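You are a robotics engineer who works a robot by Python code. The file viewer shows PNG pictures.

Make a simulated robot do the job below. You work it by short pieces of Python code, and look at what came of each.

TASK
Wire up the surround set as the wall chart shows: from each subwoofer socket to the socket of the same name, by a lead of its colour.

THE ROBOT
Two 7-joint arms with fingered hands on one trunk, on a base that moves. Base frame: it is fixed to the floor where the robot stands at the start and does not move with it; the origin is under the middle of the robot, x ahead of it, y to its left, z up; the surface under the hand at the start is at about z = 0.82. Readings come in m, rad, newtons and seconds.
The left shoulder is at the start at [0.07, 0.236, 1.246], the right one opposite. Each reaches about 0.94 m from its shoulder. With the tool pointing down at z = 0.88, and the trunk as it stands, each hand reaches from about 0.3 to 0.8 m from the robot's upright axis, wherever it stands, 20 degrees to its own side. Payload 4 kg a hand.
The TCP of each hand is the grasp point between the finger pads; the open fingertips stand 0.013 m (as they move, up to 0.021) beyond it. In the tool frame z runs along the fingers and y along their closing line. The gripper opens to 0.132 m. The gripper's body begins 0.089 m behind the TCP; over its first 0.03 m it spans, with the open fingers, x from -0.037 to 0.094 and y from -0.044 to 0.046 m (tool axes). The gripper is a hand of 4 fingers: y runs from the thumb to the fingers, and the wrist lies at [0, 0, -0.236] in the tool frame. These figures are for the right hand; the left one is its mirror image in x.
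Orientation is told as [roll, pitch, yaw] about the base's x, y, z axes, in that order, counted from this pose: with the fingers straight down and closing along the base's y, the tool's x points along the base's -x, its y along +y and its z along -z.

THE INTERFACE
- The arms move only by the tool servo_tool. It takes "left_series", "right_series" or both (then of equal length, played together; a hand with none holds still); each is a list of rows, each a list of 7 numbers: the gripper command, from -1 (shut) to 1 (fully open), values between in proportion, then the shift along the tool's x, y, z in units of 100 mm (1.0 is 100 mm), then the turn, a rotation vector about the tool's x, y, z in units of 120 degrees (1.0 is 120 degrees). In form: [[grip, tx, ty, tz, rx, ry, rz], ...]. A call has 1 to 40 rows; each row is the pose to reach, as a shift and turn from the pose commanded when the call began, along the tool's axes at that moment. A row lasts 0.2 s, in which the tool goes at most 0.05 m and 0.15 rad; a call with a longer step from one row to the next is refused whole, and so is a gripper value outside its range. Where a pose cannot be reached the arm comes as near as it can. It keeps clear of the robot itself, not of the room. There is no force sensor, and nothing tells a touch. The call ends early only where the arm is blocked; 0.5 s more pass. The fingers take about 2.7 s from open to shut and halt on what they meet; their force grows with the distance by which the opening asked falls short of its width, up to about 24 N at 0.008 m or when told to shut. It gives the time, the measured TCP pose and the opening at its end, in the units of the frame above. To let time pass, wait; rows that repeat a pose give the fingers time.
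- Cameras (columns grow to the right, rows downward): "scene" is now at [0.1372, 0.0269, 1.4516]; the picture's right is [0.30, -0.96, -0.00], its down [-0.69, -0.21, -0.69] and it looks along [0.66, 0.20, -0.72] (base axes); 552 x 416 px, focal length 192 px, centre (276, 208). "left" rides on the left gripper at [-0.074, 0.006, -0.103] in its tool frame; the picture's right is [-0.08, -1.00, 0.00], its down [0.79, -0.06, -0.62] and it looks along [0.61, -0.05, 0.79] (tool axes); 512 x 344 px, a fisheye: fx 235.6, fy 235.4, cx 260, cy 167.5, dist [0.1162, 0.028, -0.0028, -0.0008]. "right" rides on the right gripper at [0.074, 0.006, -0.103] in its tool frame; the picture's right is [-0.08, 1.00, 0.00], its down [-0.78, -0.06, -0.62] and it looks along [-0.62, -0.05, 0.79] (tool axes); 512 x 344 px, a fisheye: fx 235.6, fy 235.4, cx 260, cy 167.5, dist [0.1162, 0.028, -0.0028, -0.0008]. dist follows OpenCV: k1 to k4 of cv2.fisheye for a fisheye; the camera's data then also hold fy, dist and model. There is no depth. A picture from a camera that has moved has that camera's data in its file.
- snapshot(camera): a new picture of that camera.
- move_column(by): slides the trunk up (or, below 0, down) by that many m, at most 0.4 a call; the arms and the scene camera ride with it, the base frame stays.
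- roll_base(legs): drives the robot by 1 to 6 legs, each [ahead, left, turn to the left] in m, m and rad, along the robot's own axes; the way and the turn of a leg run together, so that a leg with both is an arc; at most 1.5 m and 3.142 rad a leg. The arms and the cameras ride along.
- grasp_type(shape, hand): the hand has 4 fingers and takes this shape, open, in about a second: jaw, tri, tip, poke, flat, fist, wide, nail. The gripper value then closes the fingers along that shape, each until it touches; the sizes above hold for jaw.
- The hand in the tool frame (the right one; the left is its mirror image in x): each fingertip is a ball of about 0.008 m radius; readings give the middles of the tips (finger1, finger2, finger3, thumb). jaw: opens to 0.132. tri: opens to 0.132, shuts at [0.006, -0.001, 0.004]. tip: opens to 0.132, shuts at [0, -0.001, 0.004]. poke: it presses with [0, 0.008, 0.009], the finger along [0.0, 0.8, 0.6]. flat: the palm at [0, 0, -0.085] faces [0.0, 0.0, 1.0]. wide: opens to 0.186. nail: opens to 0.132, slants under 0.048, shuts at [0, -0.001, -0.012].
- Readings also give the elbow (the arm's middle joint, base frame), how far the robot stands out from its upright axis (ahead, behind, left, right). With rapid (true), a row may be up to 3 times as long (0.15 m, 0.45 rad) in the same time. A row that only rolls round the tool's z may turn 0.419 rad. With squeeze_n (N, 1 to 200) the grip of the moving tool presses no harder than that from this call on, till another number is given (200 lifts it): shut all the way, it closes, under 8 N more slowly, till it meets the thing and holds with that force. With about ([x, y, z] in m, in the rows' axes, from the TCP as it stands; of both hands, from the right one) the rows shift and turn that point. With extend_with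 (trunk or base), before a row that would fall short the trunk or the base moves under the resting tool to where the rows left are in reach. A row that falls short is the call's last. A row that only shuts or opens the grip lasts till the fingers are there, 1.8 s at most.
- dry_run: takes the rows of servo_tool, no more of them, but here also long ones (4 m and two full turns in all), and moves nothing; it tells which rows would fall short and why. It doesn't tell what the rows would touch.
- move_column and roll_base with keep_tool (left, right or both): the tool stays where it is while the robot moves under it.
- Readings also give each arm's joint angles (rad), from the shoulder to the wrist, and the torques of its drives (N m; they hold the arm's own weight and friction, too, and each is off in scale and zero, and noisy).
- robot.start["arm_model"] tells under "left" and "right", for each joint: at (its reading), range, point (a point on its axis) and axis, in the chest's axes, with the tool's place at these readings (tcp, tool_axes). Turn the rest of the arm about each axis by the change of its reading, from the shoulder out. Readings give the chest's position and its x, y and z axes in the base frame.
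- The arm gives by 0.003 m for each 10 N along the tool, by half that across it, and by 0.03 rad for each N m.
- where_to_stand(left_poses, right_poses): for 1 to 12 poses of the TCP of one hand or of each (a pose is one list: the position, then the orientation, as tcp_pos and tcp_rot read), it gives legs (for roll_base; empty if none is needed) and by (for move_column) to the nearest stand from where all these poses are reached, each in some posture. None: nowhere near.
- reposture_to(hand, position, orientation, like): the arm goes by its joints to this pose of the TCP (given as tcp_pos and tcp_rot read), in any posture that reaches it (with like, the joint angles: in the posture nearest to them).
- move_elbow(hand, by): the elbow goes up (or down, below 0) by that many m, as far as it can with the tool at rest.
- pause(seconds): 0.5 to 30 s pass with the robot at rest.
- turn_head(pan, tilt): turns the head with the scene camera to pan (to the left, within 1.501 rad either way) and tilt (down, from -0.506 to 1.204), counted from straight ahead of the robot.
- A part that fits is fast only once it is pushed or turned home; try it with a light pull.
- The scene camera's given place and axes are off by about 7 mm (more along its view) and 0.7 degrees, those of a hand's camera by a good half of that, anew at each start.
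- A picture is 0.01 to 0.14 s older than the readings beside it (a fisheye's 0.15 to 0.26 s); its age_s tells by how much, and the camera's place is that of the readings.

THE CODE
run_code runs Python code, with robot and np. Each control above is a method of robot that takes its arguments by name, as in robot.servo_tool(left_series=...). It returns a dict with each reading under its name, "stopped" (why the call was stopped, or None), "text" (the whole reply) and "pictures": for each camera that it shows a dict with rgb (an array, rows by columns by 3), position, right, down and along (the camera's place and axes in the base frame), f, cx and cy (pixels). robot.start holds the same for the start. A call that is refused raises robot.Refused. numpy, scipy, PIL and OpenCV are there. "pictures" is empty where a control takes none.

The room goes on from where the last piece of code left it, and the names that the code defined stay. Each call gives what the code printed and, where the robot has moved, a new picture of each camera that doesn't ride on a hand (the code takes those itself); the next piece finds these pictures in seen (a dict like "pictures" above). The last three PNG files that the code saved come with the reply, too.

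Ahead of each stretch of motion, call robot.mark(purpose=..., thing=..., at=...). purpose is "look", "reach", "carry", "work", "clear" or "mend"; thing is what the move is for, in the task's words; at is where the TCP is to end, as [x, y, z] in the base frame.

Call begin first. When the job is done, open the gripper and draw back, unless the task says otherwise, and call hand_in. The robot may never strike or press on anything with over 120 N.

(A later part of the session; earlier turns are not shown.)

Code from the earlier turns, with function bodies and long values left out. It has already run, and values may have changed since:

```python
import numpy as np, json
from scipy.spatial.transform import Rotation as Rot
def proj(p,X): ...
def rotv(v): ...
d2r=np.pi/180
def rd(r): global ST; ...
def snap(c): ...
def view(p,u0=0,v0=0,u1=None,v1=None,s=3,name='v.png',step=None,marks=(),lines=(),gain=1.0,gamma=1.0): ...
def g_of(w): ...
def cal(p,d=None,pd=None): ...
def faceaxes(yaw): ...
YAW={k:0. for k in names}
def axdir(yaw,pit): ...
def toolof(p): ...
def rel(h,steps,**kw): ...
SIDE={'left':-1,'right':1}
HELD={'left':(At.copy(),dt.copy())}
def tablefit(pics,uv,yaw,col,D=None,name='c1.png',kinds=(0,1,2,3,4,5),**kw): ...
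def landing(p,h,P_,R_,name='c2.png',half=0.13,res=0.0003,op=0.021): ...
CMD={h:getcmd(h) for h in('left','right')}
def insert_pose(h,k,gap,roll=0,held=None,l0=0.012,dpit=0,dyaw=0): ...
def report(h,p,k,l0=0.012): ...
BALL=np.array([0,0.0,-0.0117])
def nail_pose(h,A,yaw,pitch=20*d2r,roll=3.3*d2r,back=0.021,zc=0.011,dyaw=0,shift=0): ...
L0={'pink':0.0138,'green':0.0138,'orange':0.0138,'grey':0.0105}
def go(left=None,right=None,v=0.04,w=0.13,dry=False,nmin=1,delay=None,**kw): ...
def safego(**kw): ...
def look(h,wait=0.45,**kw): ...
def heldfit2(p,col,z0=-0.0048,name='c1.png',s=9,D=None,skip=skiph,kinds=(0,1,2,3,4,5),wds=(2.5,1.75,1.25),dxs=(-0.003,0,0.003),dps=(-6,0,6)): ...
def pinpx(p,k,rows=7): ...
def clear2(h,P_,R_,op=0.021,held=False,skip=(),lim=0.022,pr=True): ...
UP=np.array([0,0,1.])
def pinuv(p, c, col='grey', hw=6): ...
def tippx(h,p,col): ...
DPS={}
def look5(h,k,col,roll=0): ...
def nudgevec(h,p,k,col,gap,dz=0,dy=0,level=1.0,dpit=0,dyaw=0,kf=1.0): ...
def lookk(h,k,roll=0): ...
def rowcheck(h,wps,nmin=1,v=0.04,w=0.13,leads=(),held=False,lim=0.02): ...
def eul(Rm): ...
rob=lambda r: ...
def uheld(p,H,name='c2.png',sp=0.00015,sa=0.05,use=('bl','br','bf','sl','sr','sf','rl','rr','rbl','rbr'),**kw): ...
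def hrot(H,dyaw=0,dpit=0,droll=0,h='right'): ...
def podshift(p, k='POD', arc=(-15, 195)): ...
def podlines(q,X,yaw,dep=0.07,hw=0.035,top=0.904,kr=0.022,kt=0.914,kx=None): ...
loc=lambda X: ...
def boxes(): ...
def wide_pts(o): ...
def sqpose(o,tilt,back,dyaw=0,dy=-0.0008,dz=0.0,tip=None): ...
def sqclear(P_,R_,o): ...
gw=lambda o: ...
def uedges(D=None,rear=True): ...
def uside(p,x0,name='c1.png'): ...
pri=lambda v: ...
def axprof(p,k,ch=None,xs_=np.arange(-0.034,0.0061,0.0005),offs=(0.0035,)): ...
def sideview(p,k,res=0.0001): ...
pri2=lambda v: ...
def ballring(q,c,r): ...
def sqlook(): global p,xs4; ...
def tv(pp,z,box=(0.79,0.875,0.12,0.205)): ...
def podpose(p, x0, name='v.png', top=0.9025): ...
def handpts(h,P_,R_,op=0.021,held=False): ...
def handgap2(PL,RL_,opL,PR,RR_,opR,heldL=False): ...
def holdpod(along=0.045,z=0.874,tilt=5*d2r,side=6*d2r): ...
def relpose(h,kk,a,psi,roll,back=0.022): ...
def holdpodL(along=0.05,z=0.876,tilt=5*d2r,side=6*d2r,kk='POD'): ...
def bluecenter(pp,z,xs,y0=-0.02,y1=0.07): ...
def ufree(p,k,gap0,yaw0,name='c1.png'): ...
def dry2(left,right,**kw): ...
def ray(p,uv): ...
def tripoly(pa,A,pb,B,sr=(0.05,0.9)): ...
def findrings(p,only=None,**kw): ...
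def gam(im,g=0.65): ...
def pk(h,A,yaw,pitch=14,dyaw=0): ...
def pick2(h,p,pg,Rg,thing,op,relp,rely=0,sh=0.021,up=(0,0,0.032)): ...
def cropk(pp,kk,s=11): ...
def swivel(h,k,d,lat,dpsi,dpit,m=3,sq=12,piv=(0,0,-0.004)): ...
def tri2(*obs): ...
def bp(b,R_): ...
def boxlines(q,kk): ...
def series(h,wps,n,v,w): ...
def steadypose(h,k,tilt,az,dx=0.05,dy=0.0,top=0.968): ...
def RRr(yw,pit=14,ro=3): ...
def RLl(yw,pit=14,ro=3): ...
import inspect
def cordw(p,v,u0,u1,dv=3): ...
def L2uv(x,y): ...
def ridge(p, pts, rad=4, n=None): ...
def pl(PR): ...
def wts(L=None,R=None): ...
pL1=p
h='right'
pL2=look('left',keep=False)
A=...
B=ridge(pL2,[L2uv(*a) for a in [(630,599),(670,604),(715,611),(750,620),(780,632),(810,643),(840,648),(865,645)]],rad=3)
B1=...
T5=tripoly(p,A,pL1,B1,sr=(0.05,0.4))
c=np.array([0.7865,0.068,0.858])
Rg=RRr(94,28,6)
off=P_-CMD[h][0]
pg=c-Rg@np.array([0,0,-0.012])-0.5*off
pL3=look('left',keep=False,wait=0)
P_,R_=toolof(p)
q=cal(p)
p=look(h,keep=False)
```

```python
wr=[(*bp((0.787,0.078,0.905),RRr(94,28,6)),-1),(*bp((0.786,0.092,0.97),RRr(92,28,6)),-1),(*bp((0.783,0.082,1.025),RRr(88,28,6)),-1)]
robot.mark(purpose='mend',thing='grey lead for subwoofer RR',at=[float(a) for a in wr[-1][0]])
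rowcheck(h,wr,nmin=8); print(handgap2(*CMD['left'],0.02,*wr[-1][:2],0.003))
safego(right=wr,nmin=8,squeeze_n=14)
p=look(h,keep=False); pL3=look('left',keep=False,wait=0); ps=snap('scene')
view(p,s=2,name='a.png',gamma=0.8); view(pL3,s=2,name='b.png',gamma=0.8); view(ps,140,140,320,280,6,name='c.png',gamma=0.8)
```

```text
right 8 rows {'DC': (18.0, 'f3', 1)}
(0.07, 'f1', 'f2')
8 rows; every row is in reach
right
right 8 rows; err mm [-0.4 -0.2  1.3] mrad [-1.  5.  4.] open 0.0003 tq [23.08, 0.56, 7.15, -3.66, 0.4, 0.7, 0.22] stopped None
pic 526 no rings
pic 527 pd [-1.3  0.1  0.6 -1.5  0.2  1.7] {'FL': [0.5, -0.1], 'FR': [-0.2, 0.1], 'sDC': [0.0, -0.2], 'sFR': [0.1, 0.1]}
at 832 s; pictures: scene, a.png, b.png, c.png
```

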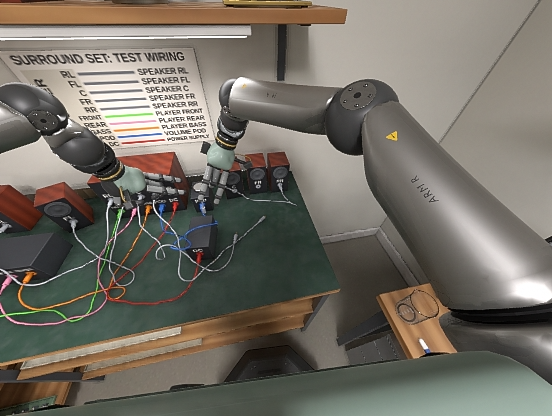

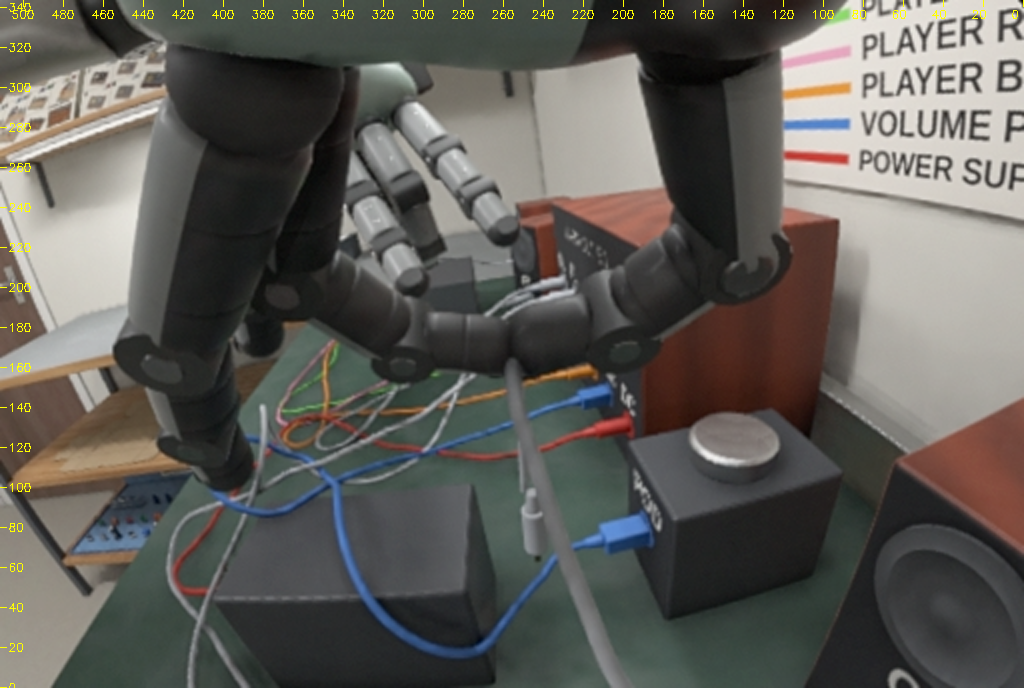

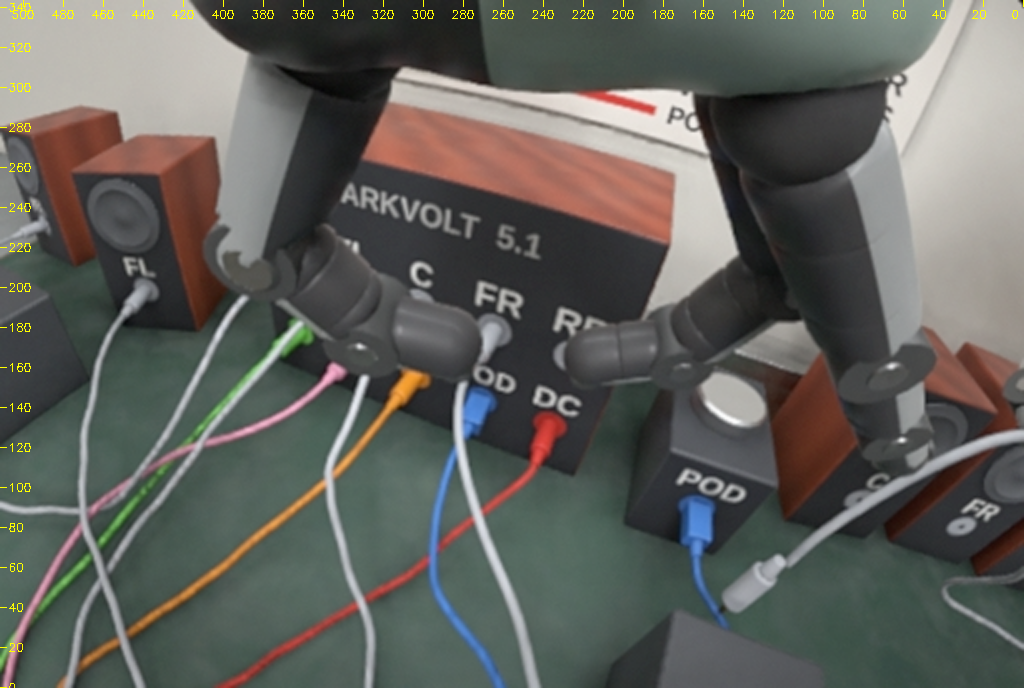

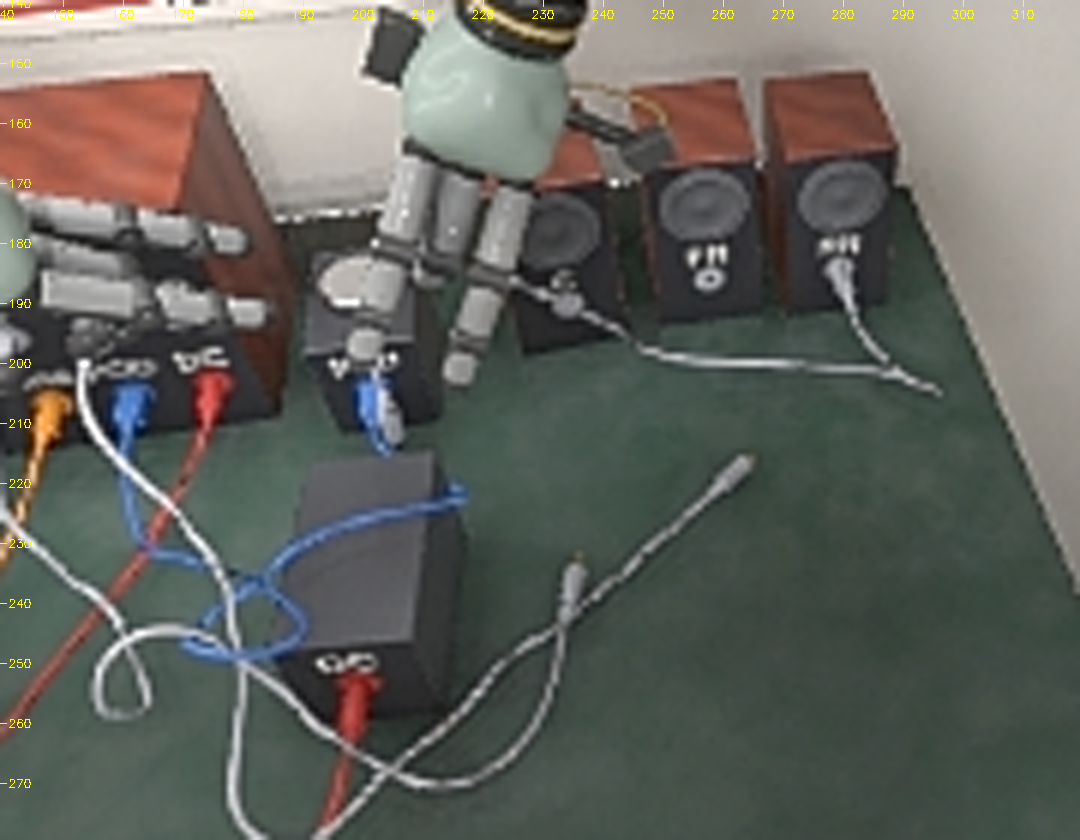

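```python
tipw,res=tri2((p,L2uv(537,560)),(pL3,L2uv(722,612))); P_,R_=toolof(p); b0=P_+R_@BALL; print(tipw.round(4),res,(tipw-b0).round(4))
hd=58*d2r; dv=axdir(hd,0); T=np.array([0.80,0.062,0.82]); drop=b0[2]-tipw[2]; ahead=np.linalg.norm((tipw-b0)[:2])
w0=bp(T-dv*(ahead+0.005)+UP*(drop+0.03)+np.array([0,0.008,0]),RRr(66,28,6))
w1=bp(T-dv*(ahead+0.002)+UP*(drop+0.001),RRr(58,28,6))
w2=bp(T-dv*0.085+UP*(drop-0.025),RRr(58,28,6))
w3=bp(T-dv*0.128+UP*0.075,RRr(58,26,6))
w4=bp(T-dv*0.156+UP*0.028,RRr(58,22,6))
wr=[(*w,-1) for w in (w0,w1,w2,w3,w4)]
print([ (w[0]+w[1]@BALL).round(3).tolist() for w in (w0,w1,w2,w3,w4)])
rowcheck(h,wr,nmin=13); r=go(right=wr,dry=True,nmin=13)
```

```text
[0.7812 0.1424 0.8728] [[2.1, -1.8], [0.3, 2.9]] [-0.0007  0.0595 -0.1537]
[[0.766, 0.015, 1.004], [0.767, 0.01, 0.975], [0.755, -0.01, 0.949], [0.732, -0.047, 0.895], [0.717, -0.07, 0.848]]
right 13 rows {}
13 rows; every row is in reach
right
at 834 s; pictures: scene
```

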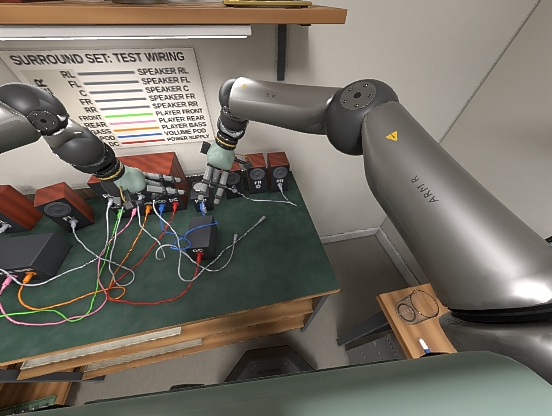

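```python
w0=bp(T-dv*(ahead+0.003)+UP*(drop+0.038)+np.array([0,0.012,0]),RRr(66,28,6))
w2=bp(T-dv*0.10+UP*(drop-0.026),RRr(58,28,6)); w3=bp(T-dv*0.145+UP*0.075,RRr(58,26,6)); w4=bp(T-dv*0.174+UP*0.026,RRr(58,22,6))
wr=[(*w,-1) for w in (w0,w1,w2,w3,w4)]
robot.mark(purpose='mend',thing='grey plug for subwoofer RR',at=[float(a) for a in w4[0]])
safego(right=wr,nmin=14,squeeze_n=14)
p=look(h,keep=False); ps=snap('scene')
view(p,s=2,name='a.png',gamma=0.8); view(ps,170,150,330,290,6,name='c.png',gamma=0.8)
```

```text
14 rows; every row is in reach
right
right 14 rows; err mm [ 0.9 -1.4  0.8] mrad [-1.  1. -2.] open 0.0003 tq [20.87, -1.9, 10.44, 0.29, 0.39, 0.52, 0.25] stopped None
pic 529 pd [-0.8 -1.  -0.2 -0.1  0.1  1.6] {'C': [-0.2, -0.0], 'FR': [-0.2, -0.1], 'sFR': [0.3, 0.1], 'sRR': [0.4, -0.1]}
at 837 s; pictures: scene, a.png, c.png
```

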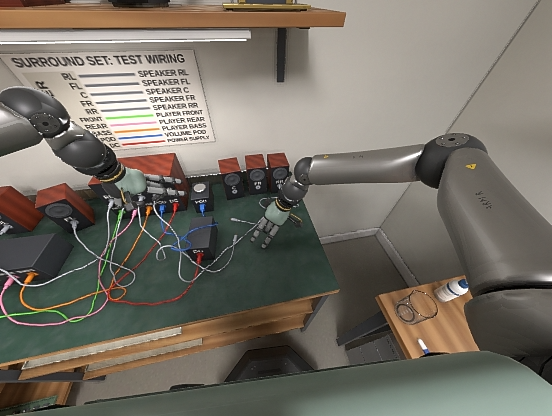

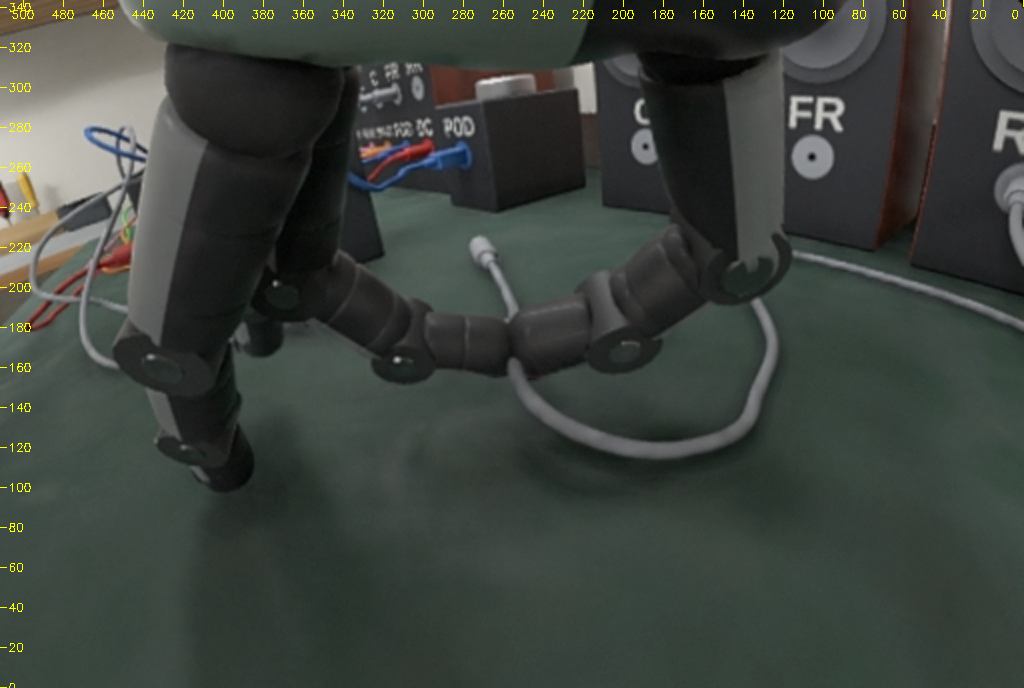

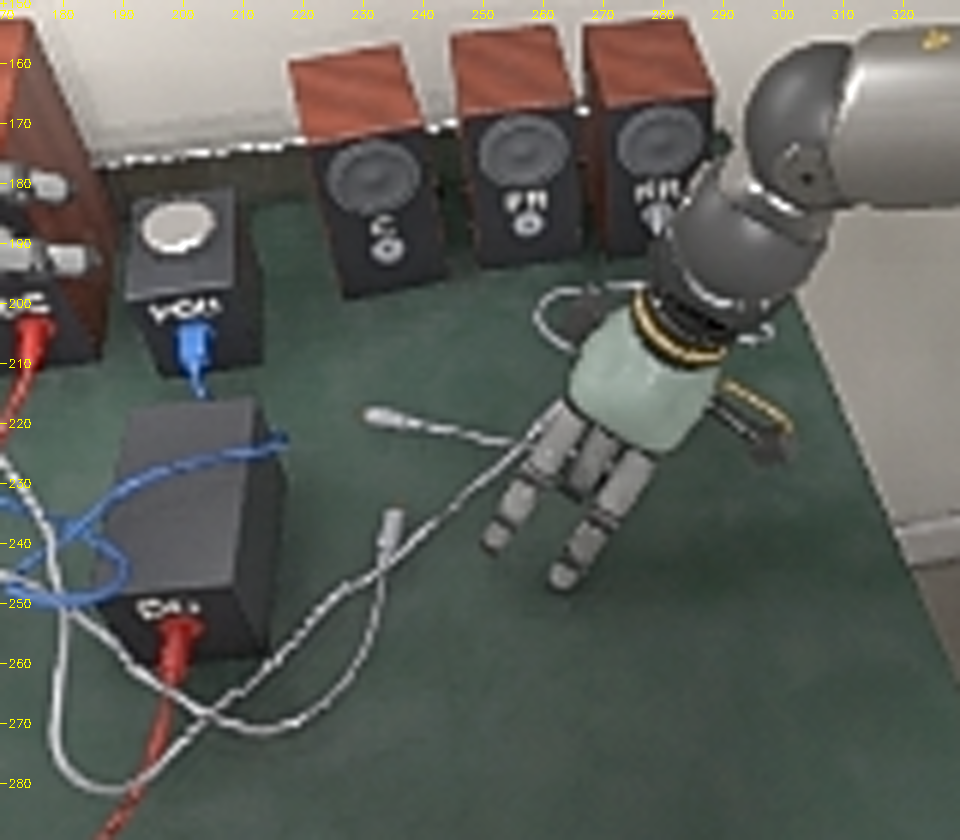

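```python
x5=tablefit([p],L2uv(479,245),65*d2r,'grey',D=DPS['grey'],name='c1.png'); print('g5l',x5[:3].round(4),x5[3]/d2r)
b0=CMD[h][0]+CMD[h][1]@BALL
robot.mark(purpose='clear',thing='grey lead for subwoofer RR',at=[0.70,-0.27,1.0])
rel(h,[(g_of(0.022),(0,0,0))]*2,squeeze_n=14)
wr=[(*bp(b0+np.array([-0.004,-0.006,0.05]),RRr(56,20,6)),g_of(0.022)),(*bp((0.70,-0.17,0.97),RRr(30,14,5)),g_of(0.02)),(*bp((0.70,-0.27,1.0),RRr(-10,14,4)),g_of(0.02))]
pg,Rg=nail_pose('left',x5[:3],x5[3],15*d2r,3.8*d2r,back=0.0185,zc=0.0107,dyaw=-6*d2r); print(pg); clear2('left',pg,Rg,0.02,lim=0.03)
wl=[(*bp((0.755,0.15,1.01),RLl(35,14,6)),g_of(0.02)),(pg+np.array([0,0.012,0.11]),Rg,g_of(0.02)),(pg+np.array([0,0,0.04]),Rg,g_of(0.02))]
rowcheck('left',wl,nmin=10); r=go(left=wl,right=wr,dry=True,nmin=10,delay={'left':3,'right':0})
```

```text
fit A [0.7853 0.0475 0.8255] yaw 64.1 pit -0.6 {} n 73 med 0.15 out 9 sd [0.55 0.94 0.28] [0.3 0.4]
g5l [0.7853 0.0475 0.8255] 64.11424464141115
right 2 rows; err mm [ 0.8 -1.3  0.7] mrad [-1.  1. -2.] open 0.0231 tq [21.31, -1.6, 10.41, 0.66, 0.48, 0.47, 0.26] stopped None
[0.77922099 0.03322241 0.81911449]
clear table th 0 | C f3 26
left 10 rows {}
13 rows; every row is in reach
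left
  least gap between hands 0.086
at 839 s; pictures: scene, c1.png
```

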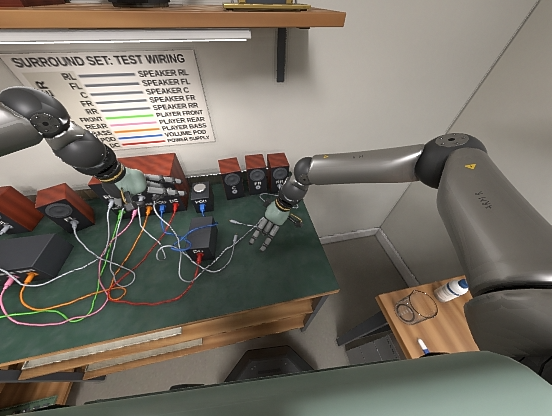

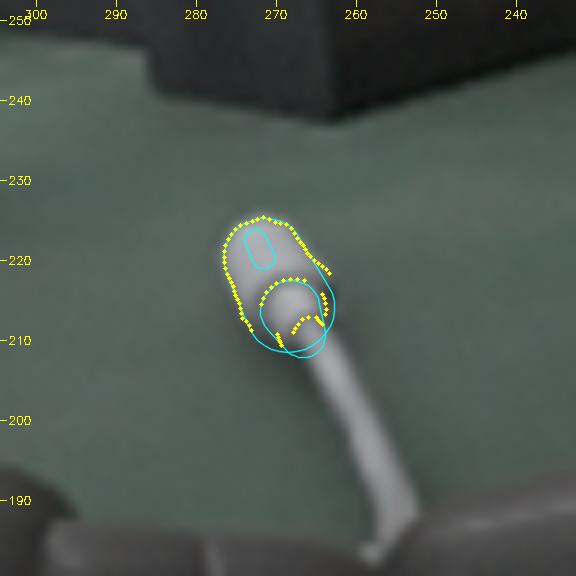

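```python
p=look('right',keep=False); ps=snap('scene'); view(p,s=2,name='a.png',gamma=0.8); view(ps,190,180,310,270,8,name='c.png',gamma=0.8)
```

```text
pic 531 pd [-0.3 -0.4 -0.  -0.1 -0.2  1.1] {'C': [-0.3, -0.0], 'sFR': [0.2, 0.1], 'sRR': [0.3, -0.1]}
at 839 s; pictures: a.png, c.png
```

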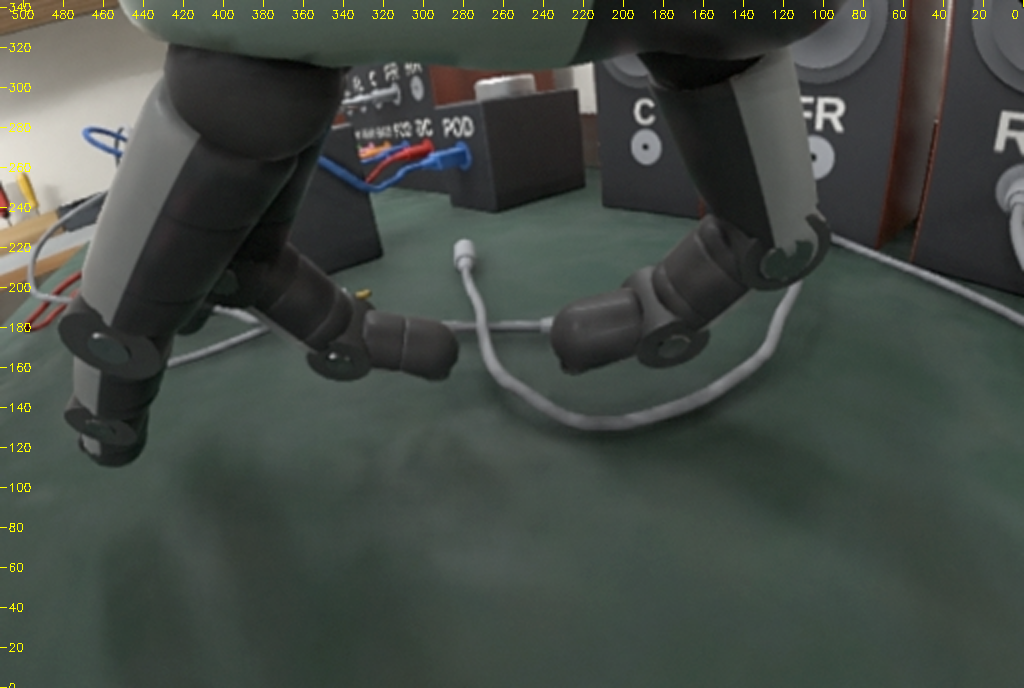

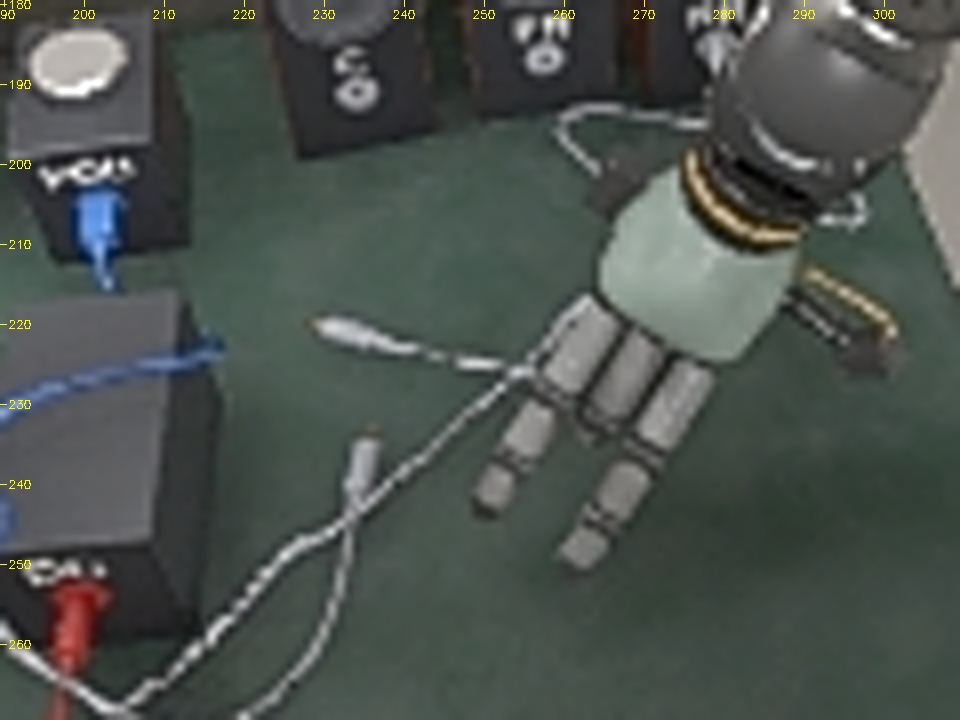

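```python
x5=tablefit([p],L2uv(463,249),62*d2r,'grey',D=DPS['grey'],name=None); print('g5l',x5[:3].round(4),x5[3]/d2r)
pg,Rg=nail_pose('left',x5[:3],x5[3],15*d2r,3.8*d2r,back=0.0185,zc=0.0107,dyaw=-4*d2r); print(pg); clear2('left',pg,Rg,0.02,lim=0.03)
wl=[(*bp((0.755,0.15,1.01),RLl(35,14,6)),g_of(0.02)),(pg+np.array([0.004,0.004,0.11]),Rg,g_of(0.02)),(pg+np.array([0,0,0.04]),Rg,g_of(0.02))]
res=rowcheck('left',wl,nmin=10)
if min([v[0] for v in res.values()]+[99])>6:
    robot.mark(purpose='mend',thing='grey plug for subwoofer RR',at=[float(a) for a in pg])
    safego(left=wl,right=wr,nmin=10,delay={'left':3,'right':0})
    h='left'; p=look(h,keep=False); x5b=tablefit([p],x5[:3],x5[3],'grey',D=DPS['grey'],name='c1.png'); print(x5b[:3].round(4),x5b[3]/d2r)
    pg,Rg=nail_pose('left',x5b[:3],x5b[3],15*d2r,3.8*d2r,back=0.0185,zc=0.0107,dyaw=-4*d2r); landing(p,'left',pg,Rg,name='c2.png'); view(snap('scene'),170,150,330,290,6,name='a.png',gamma=0.8); print(ST['left_joint angles'])
```

```text
fit A [0.7778 0.0525 0.8254] yaw 58.7 pit -0.6 {} n 70 med 0.17 out 6 sd [0.54 0.97 0.29] [0.3 0.3]
g5l [0.7778 0.0525 0.8254] 58.683902338569
[0.77035878 0.03891778 0.81911449]
clear table th 0
left 10 rows {}
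13 rows; every row is in reach
left
  least gap between hands 0.088
left 13 rows; err mm [-1.3  1.5 -0. ] mrad [-2.  3.  1.] open 0.0208 tq [30.98, 1.05, 7.06, -2.44, 0.05, -0.22, -0.15] stopped None
right 13 rows; err mm [ 0.8  1.5 -0.1] mrad [-2.  3.  5.] open 0.0198 tq [18.68, -3.69, 10.62, -0.85, 0.05, 0.16, 0.29] stopped None
pic 533 pd [-0.5  0.3  0.   0.2  0.2  1.1] {'sDC': [0.3, 0.0]}
fit A [0.7784 0.0533 0.8253] yaw 59.0 pit -1.7 {} n 78 med 0.12 out 2 sd [0.18 0.25 0.26] [0.1 0.4]
[0.7784 0.0533 0.8253] 59.042077340590176
bottoms mm: th 0.1  thD 7.0  thP 29.8  f2 2.6  f2D 11.4  f2P 37.3  f1 3.2  f1D 13.7  f3 15.1  f3D 25.6  f3P 50.1  f3K 84.6  cam 59.5  
[1.735, 0.117, -2.122, 1.325, -1.208, 0.042, 2.276]
at 842 s; pictures: scene, c1.png, c2.png, a.png
```

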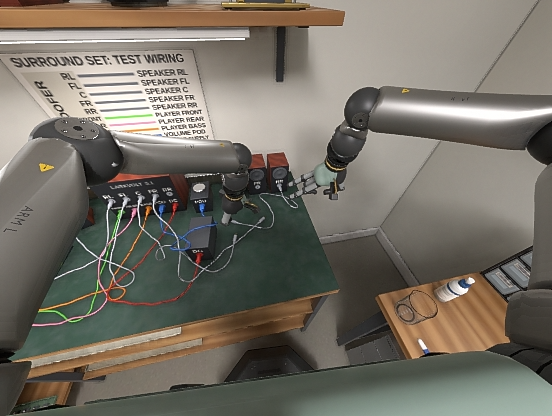

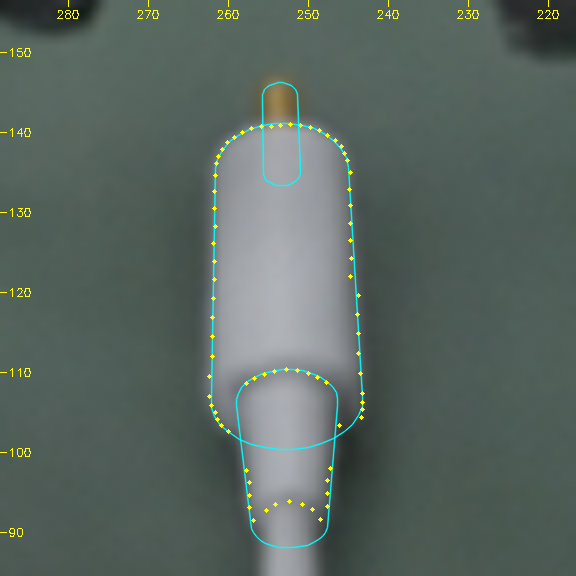

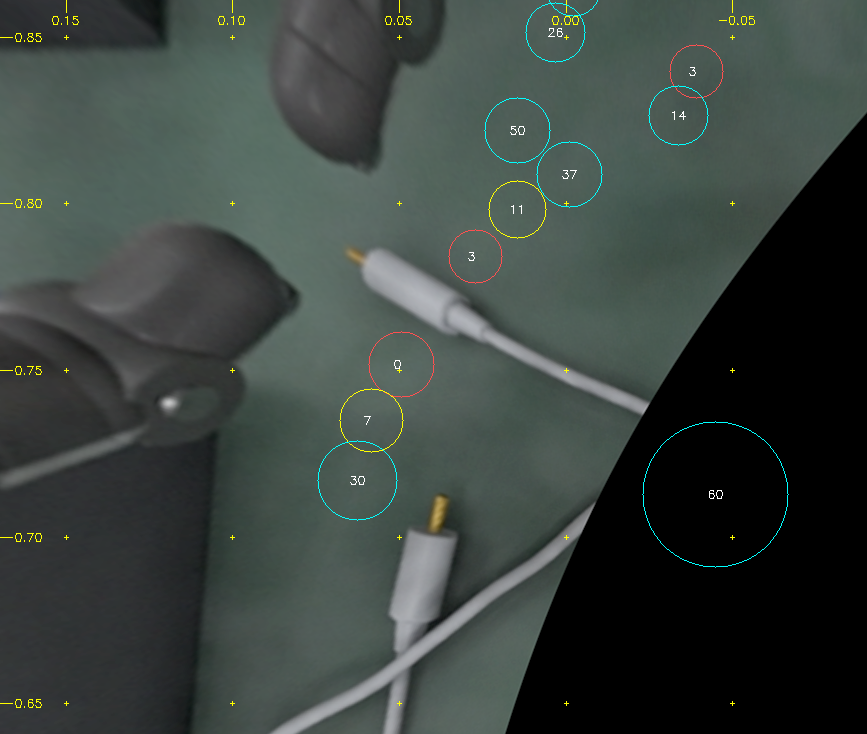

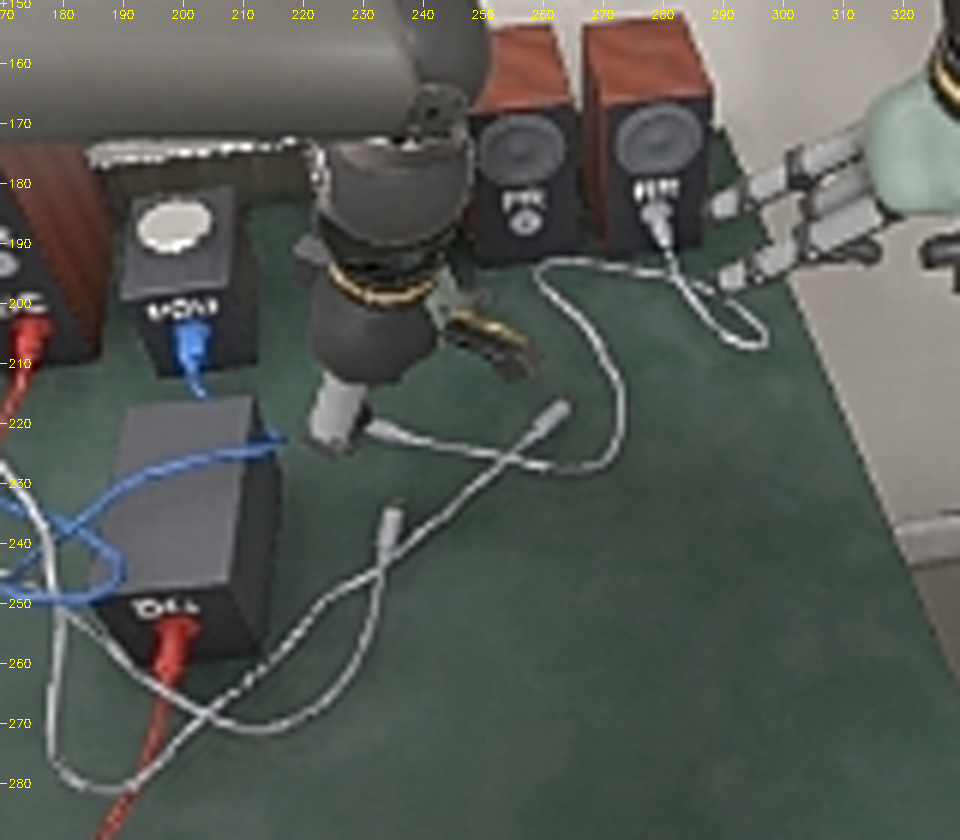

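```python
p,ok=pick2(h,p,pg,Rg,'grey plug for subwoofer RR',0.020,14,rely=-3,sh=0.0175,up=(0.004,0.008,0.032))
print(ok,HELD[h],ST['left_opening']); view(p,225,130,280,210,11,name='a.png',gamma=0.6,gain=1.2)
```

```text
left grab: err [ 0.8 -1.5  1.2] open 0.0063 stopped None [[-0.0235, 0.0949, -0.0068], [0.0001, 0.0099, -0.0109], [0.0238, 0.0928, -0.0026], [-0.0007, -0.0142, -0.0132]]
left 3 rows; err mm [0.6 0.5 0.8] mrad [-2.  6. -6.] open 0.0063 tq [30.3, 0.7, 6.45, -2.74, 0.0, -0.12, -0.1] stopped None
pic 535 no rings
held: score 33 of 44; in tool [18.5 -2.5 -0.1] rel pitch 14.3 yaw -2.2 axis at x=0 [ 0.  -1.7 -4.9]
True (array([ 0.01848669, -0.00245174, -0.00014032]), array([ 0.9682779 , -0.03796932,  0.24697417])) 0.0063
at 846 s; pictures: scene, c2.png, a.png
```

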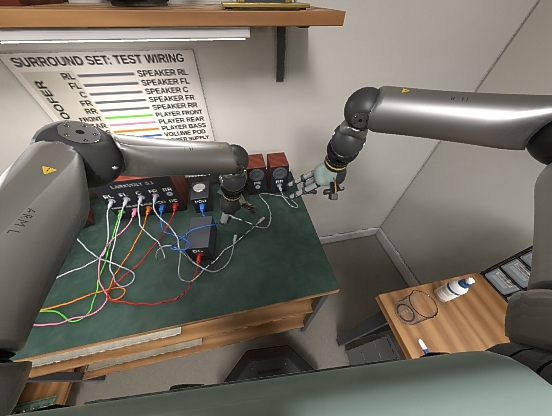

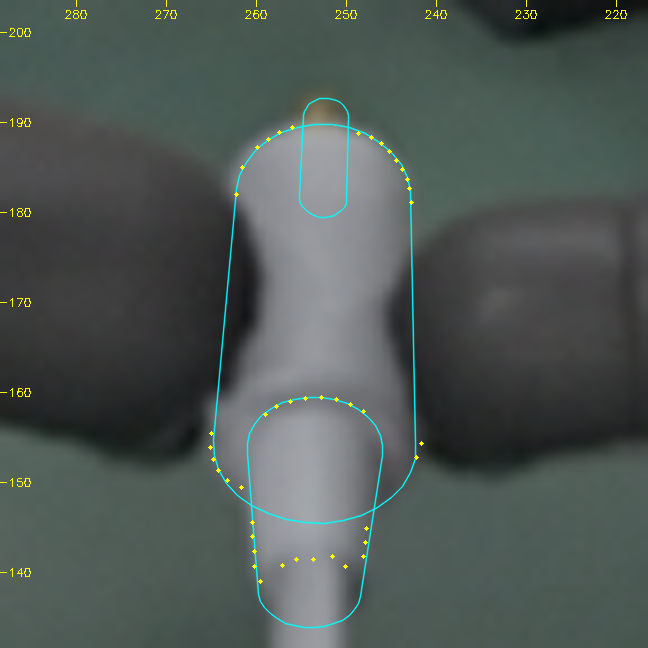

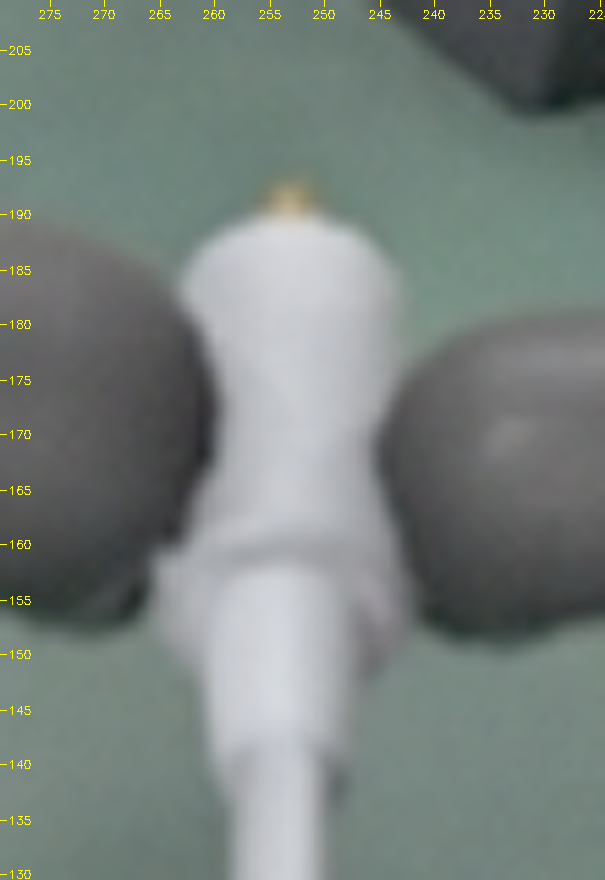

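```python
k='sRR'; n,e1,e2=faceaxes(YAW[k]); RO=10*d2r
w1=bp((0.782,0.055,0.92),RLl(60,26,5)); w2=bp((0.792,0.13,0.955),RLl(62,32,8)); w3=bp((0.795,0.215,0.96),RLl(55,30,8))
w4=bp((0.80,0.272,0.955),RLl(30,22,10)); Pi,Ri=insert_pose(h,k,0.010,RO,l0=L0['grey'])
wps=[(*w,-1) for w in (w1,w2,w3,w4,(Pi,Ri))]
rowcheck(h,wps,held=True,nmin=20,leads=(np.array([(0.835,0.312,0.924),(0.79,0.30,0.915),(0.75,0.26,0.905),(0.66,0.205,0.91)]),)); r=go(left=wps,dry=True,nmin=20)
if 'every row is in reach' in r['text']:
    robot.mark(purpose='carry',thing='grey plug for subwoofer RR',at=[float(a) for a in Pi])
    safego(left=wps[:3],nmin=11,squeeze_n=5)
    p=look(h,keep=False); heldfit2(p,'grey',name='c2.png',D=DPS['grey']); view(p,s=2,name='a.png',gamma=0.8); view(snap('scene'),140,160,320,300,6,name='b.png',gamma=0.8)
```

```text
left 20 rows {'C': (18.0, 'f3', 3), 'lead0': (7.3, 'thD', 18), 'sBASS': (13.0, 'f3D', 11), 'plug sFR': (7.0, 'thD', 18)}
20 rows; every row is in reach
left
11 rows; every row is in reach
left
left 11 rows; err mm [ 1.1  0.2 -0.5] mrad [-6. -1.  3.] open 0.0059 tq [28.09, -0.46, 6.77, -3.44, -0.21, -0.36, -0.14] stopped None
pic 536 pd [-1.1  0.4 -0.1  0.4  0.6  1.1] {'sC': [0.1, 0.2], 'sDC': [0.2, -0.1]}
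held: score 25 of 43; in tool [18.9 -3.1 -0.4] rel pitch 12.8 yaw -2.9 axis at x=0 [ 0.  -2.2 -4.7]
at 849 s; pictures: scene, c2.png, a.png, b.png
```

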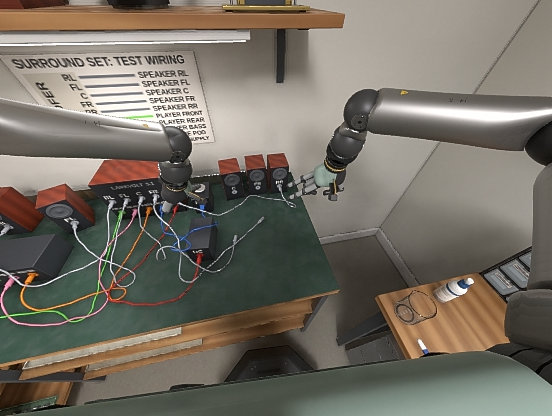

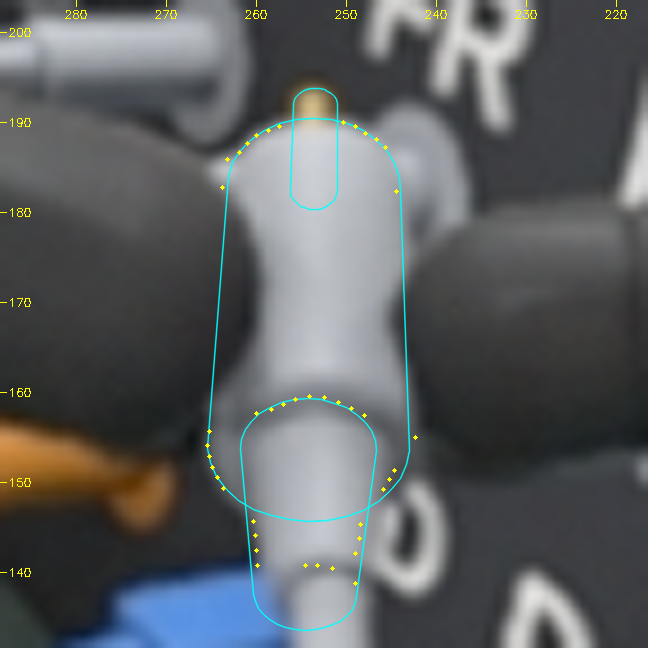

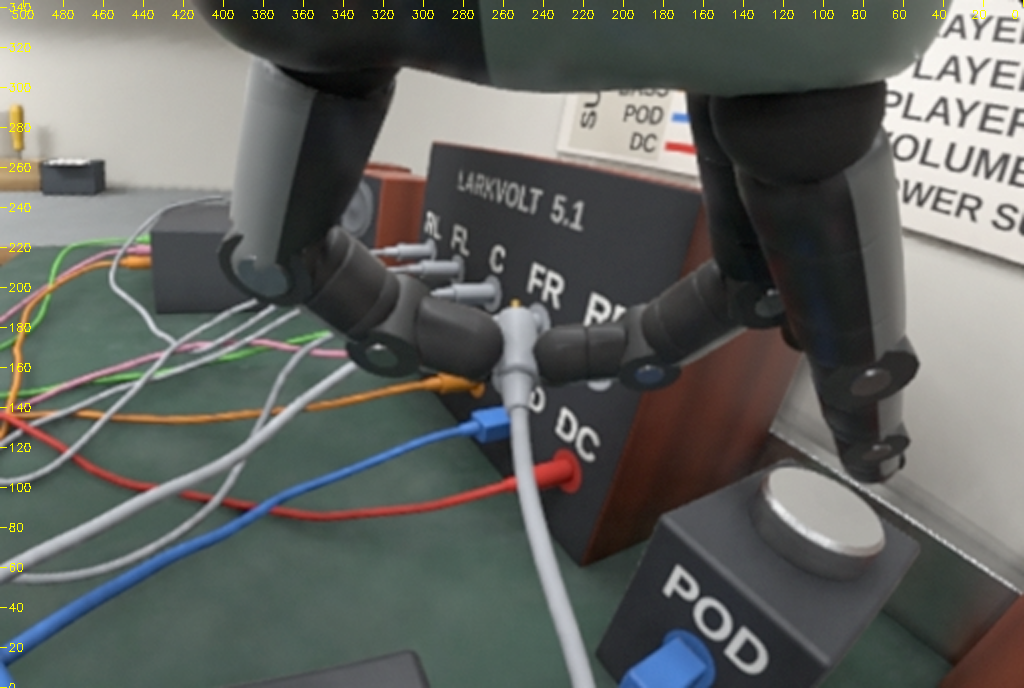

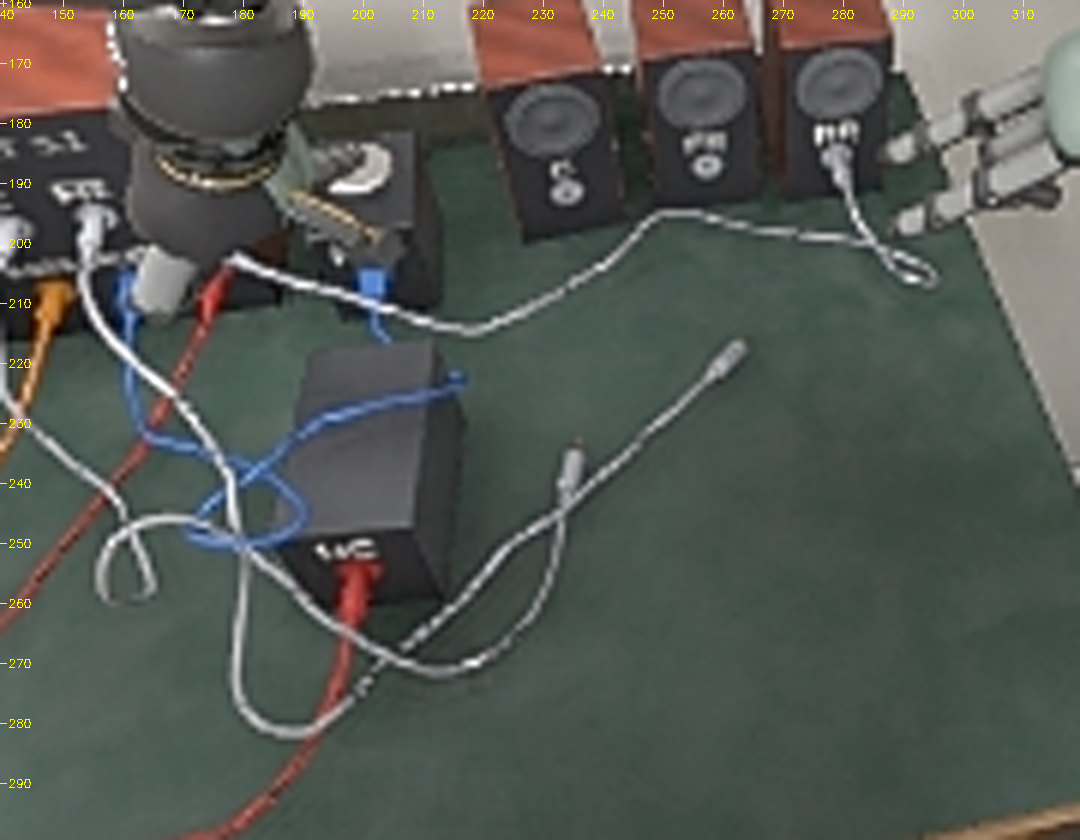

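```python
w4=bp((0.803,0.255,0.95),RLl(28,22,10)); Pi,Ri=insert_pose(h,k,0.010,RO,l0=L0['grey'])
wps=[(*w,-1) for w in (w4,(Pi,Ri))]
safego(left=wps,nmin=10,squeeze_n=5)
p=lookk(h,k,RO); heldfit2(p,'grey',name='c1.png',D=DPS['grey']); report(h,p,k,L0['grey']); view(p,s=2,name='a.png',gamma=0.8); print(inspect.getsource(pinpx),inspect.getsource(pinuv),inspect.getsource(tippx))
```

```text
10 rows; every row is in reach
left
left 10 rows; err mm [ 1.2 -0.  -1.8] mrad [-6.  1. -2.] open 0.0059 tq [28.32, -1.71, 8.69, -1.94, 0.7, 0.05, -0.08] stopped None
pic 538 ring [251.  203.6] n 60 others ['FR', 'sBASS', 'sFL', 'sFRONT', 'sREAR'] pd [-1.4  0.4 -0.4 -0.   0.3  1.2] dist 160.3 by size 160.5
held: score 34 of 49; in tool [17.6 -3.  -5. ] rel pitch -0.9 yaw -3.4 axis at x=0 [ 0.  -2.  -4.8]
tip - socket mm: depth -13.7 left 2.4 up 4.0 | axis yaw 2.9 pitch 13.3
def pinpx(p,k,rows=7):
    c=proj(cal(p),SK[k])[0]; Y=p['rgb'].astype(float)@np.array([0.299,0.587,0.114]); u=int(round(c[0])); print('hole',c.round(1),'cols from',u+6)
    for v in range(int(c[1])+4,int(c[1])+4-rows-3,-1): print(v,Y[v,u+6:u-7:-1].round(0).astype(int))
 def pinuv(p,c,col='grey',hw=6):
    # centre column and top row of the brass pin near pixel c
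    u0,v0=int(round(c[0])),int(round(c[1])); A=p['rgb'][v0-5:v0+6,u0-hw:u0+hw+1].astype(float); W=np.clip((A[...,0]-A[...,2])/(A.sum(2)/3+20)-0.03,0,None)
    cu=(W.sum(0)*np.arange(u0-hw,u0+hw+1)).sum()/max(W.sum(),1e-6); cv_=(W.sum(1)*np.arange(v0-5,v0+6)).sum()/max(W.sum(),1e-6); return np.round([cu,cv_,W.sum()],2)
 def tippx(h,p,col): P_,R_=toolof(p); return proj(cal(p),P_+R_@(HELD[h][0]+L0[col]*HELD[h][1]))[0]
at 852 s; pictures: scene, c1.png, a.png
```

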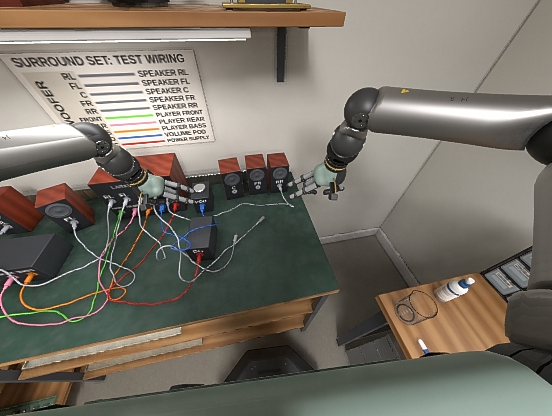

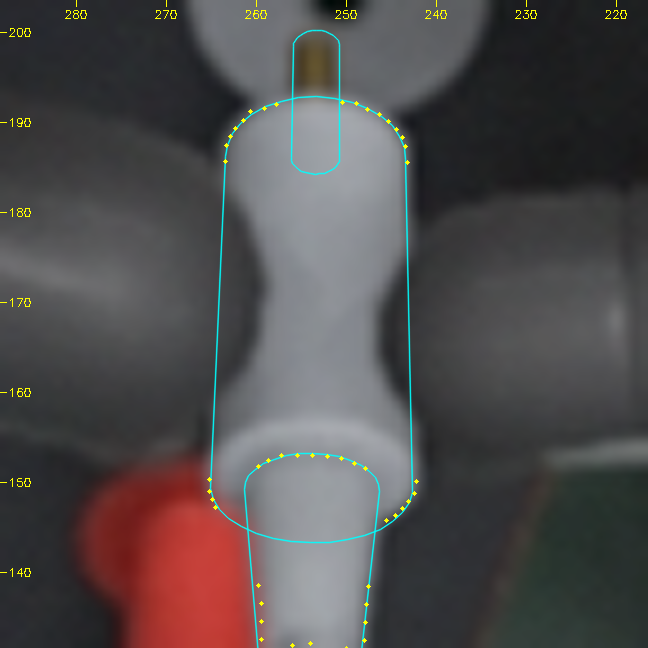

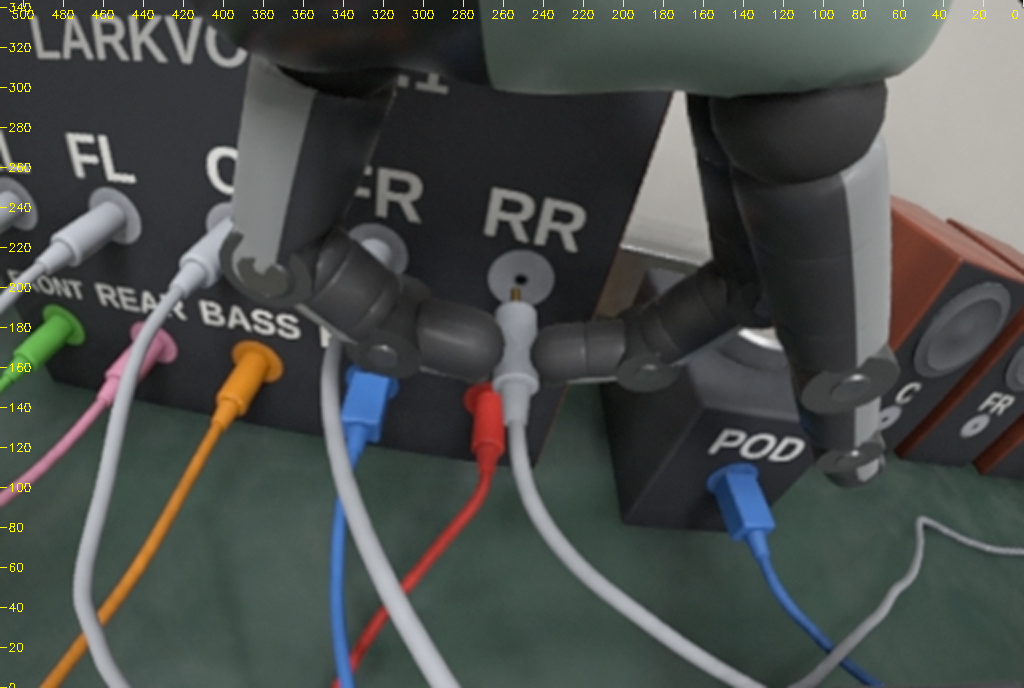

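```python
for ro in (3,6,10):
    for dp in (0,4):
        P_,R_=insert_pose(h,k,-0.005,ro*d2r,l0=L0['grey'],dpit=dp*d2r); print(ro,dp,end=' '); clear2(h,P_,R_,0.006,False)
print(ST['left_fingertips'])
```

```text
3 0 clear sBASS f3PK6 6 | plug sFR thD 8 | knob f3 13
3 4 clear plug sFR thD 7 | sBASS f3PK6 7 | knob f3 13
6 0 clear sBASS f3PK6 5 | plug sFR thD 7 | knob f3 18
6 4 clear plug sFR thD 6 | sBASS f3PK6 6 | knob f3 18
10 0 clear sBASS f3PK3 3 | plug sFR thD 5
10 4 clear plug sFR thD 4 | sBASS f3PK3 5
[[-0.0224, 0.0899, -0.0016], [-0.0004, 0.0092, -0.0114], [0.0227, 0.0895, -0.0024], [-0.0007, -0.0142, -0.0132]]
at 852 s; pictures: none, as the robot has not moved
```

```python
def nudge_roll(h,p,k,col,gap,droll,**kw):
    sh,rv=nudgevec(h,p,k,col,gap,**kw); P_,R_=toolof(p); tip=R_@(HELD[h][0]+L0[col]*HELD[h][1]); n_=axdir(YAW[k],0)
    Rr=rotv(n_*SIDE[h]*droll); R1=rotv(rv); sh=sh+R1@tip-Rr@R1@tip
    return sh,Rot.from_matrix(Rr@R1).as_rotvec()
sh,rv=nudge_roll(h,p,k,'grey',0.0025,-3*d2r); RO=7*d2r
robot.mark(purpose='carry',thing='grey plug for subwoofer RR',at=[float(a) for a in CMD[h][0]+sh])
rel(h,[(-1,sh*f-n*0.002*np.sin(np.pi*f),rv*f) for f in (0.3,0.7,1)],squeeze_n=5)
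p=lookk(h,k,RO); heldfit2(p,'grey',name='c1.png',D=DPS['grey']); p=look5(h,k,'grey',RO); pinpx(p,k); print(tippx(h,p,'grey').round(1),pinuv(p,tippx(h,p,'grey')))
```

```text
nudge [ 9.3 -0.9  2.3] [-0.  13.3 -3. ]
left 3 rows; err mm [ 0.7 -1.2 -2.1] mrad [-3. -5.  0.] open 0.0059 tq [33.04, -0.63, 6.07, -3.85, 0.45, 0.04, -0.05] stopped None
pic 539 ring [256.  199.2] n 60 others ['FR', 'sBASS', 'sFL', 'sFRONT'] pd [-0.7 -0.4 -0.   0.1 -0.3 -1.2] dist 147.9 by size 148.6
held: score 30 of 52; in tool [17.5 -2.6 -4.6] rel pitch -0.5 yaw -2.7 axis at x=0 [ 0.  -1.8 -4.4]
pic 540 ring [256.  199.2] n 60 others ['FR', 'sBASS', 'sFL', 'sFRONT'] pd [-0.8 -0.4 -0.  -0.3 -0.6 -1.1] dist 147.9 by size 148.7
tip - socket mm: depth -1.7 left -2.1 up 0.6 | axis yaw -0.9 pitch -0.1
hole [256.  199.2] cols from 262
203 [114 112 112 113 112 112 109 108 108 110 114 116 121]
202 [114 115 115 111 105 102  96  97 102 109 114 119 123]
201 [113 113 105  89  72  59  54  61  79  96 105 115 123]
200 [112 108  91  59  32  19  23  39  58  72  83 101 120]
199 [110 101  80  41  11   8  26  44  52  55  60  83 113]
198 [106  98  80  48  19  14  33  51  55  53  52  69 108]
197 [103  98  88  70  50  41  47  56  57  55  55  70 110]
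196 [ 99  98  93  89  82  76  71  64  58  56  53  70 110]
195 [ 95  93  94  93  92  89  80  67  57  54  52  68 110]
194 [ 89  87  90  91  91  88  78  68  63  60  59  70 109]
[252.5 197.6] [253.5  196.79  14.42]
at 854 s; pictures: scene, c1.png, c2.png
```

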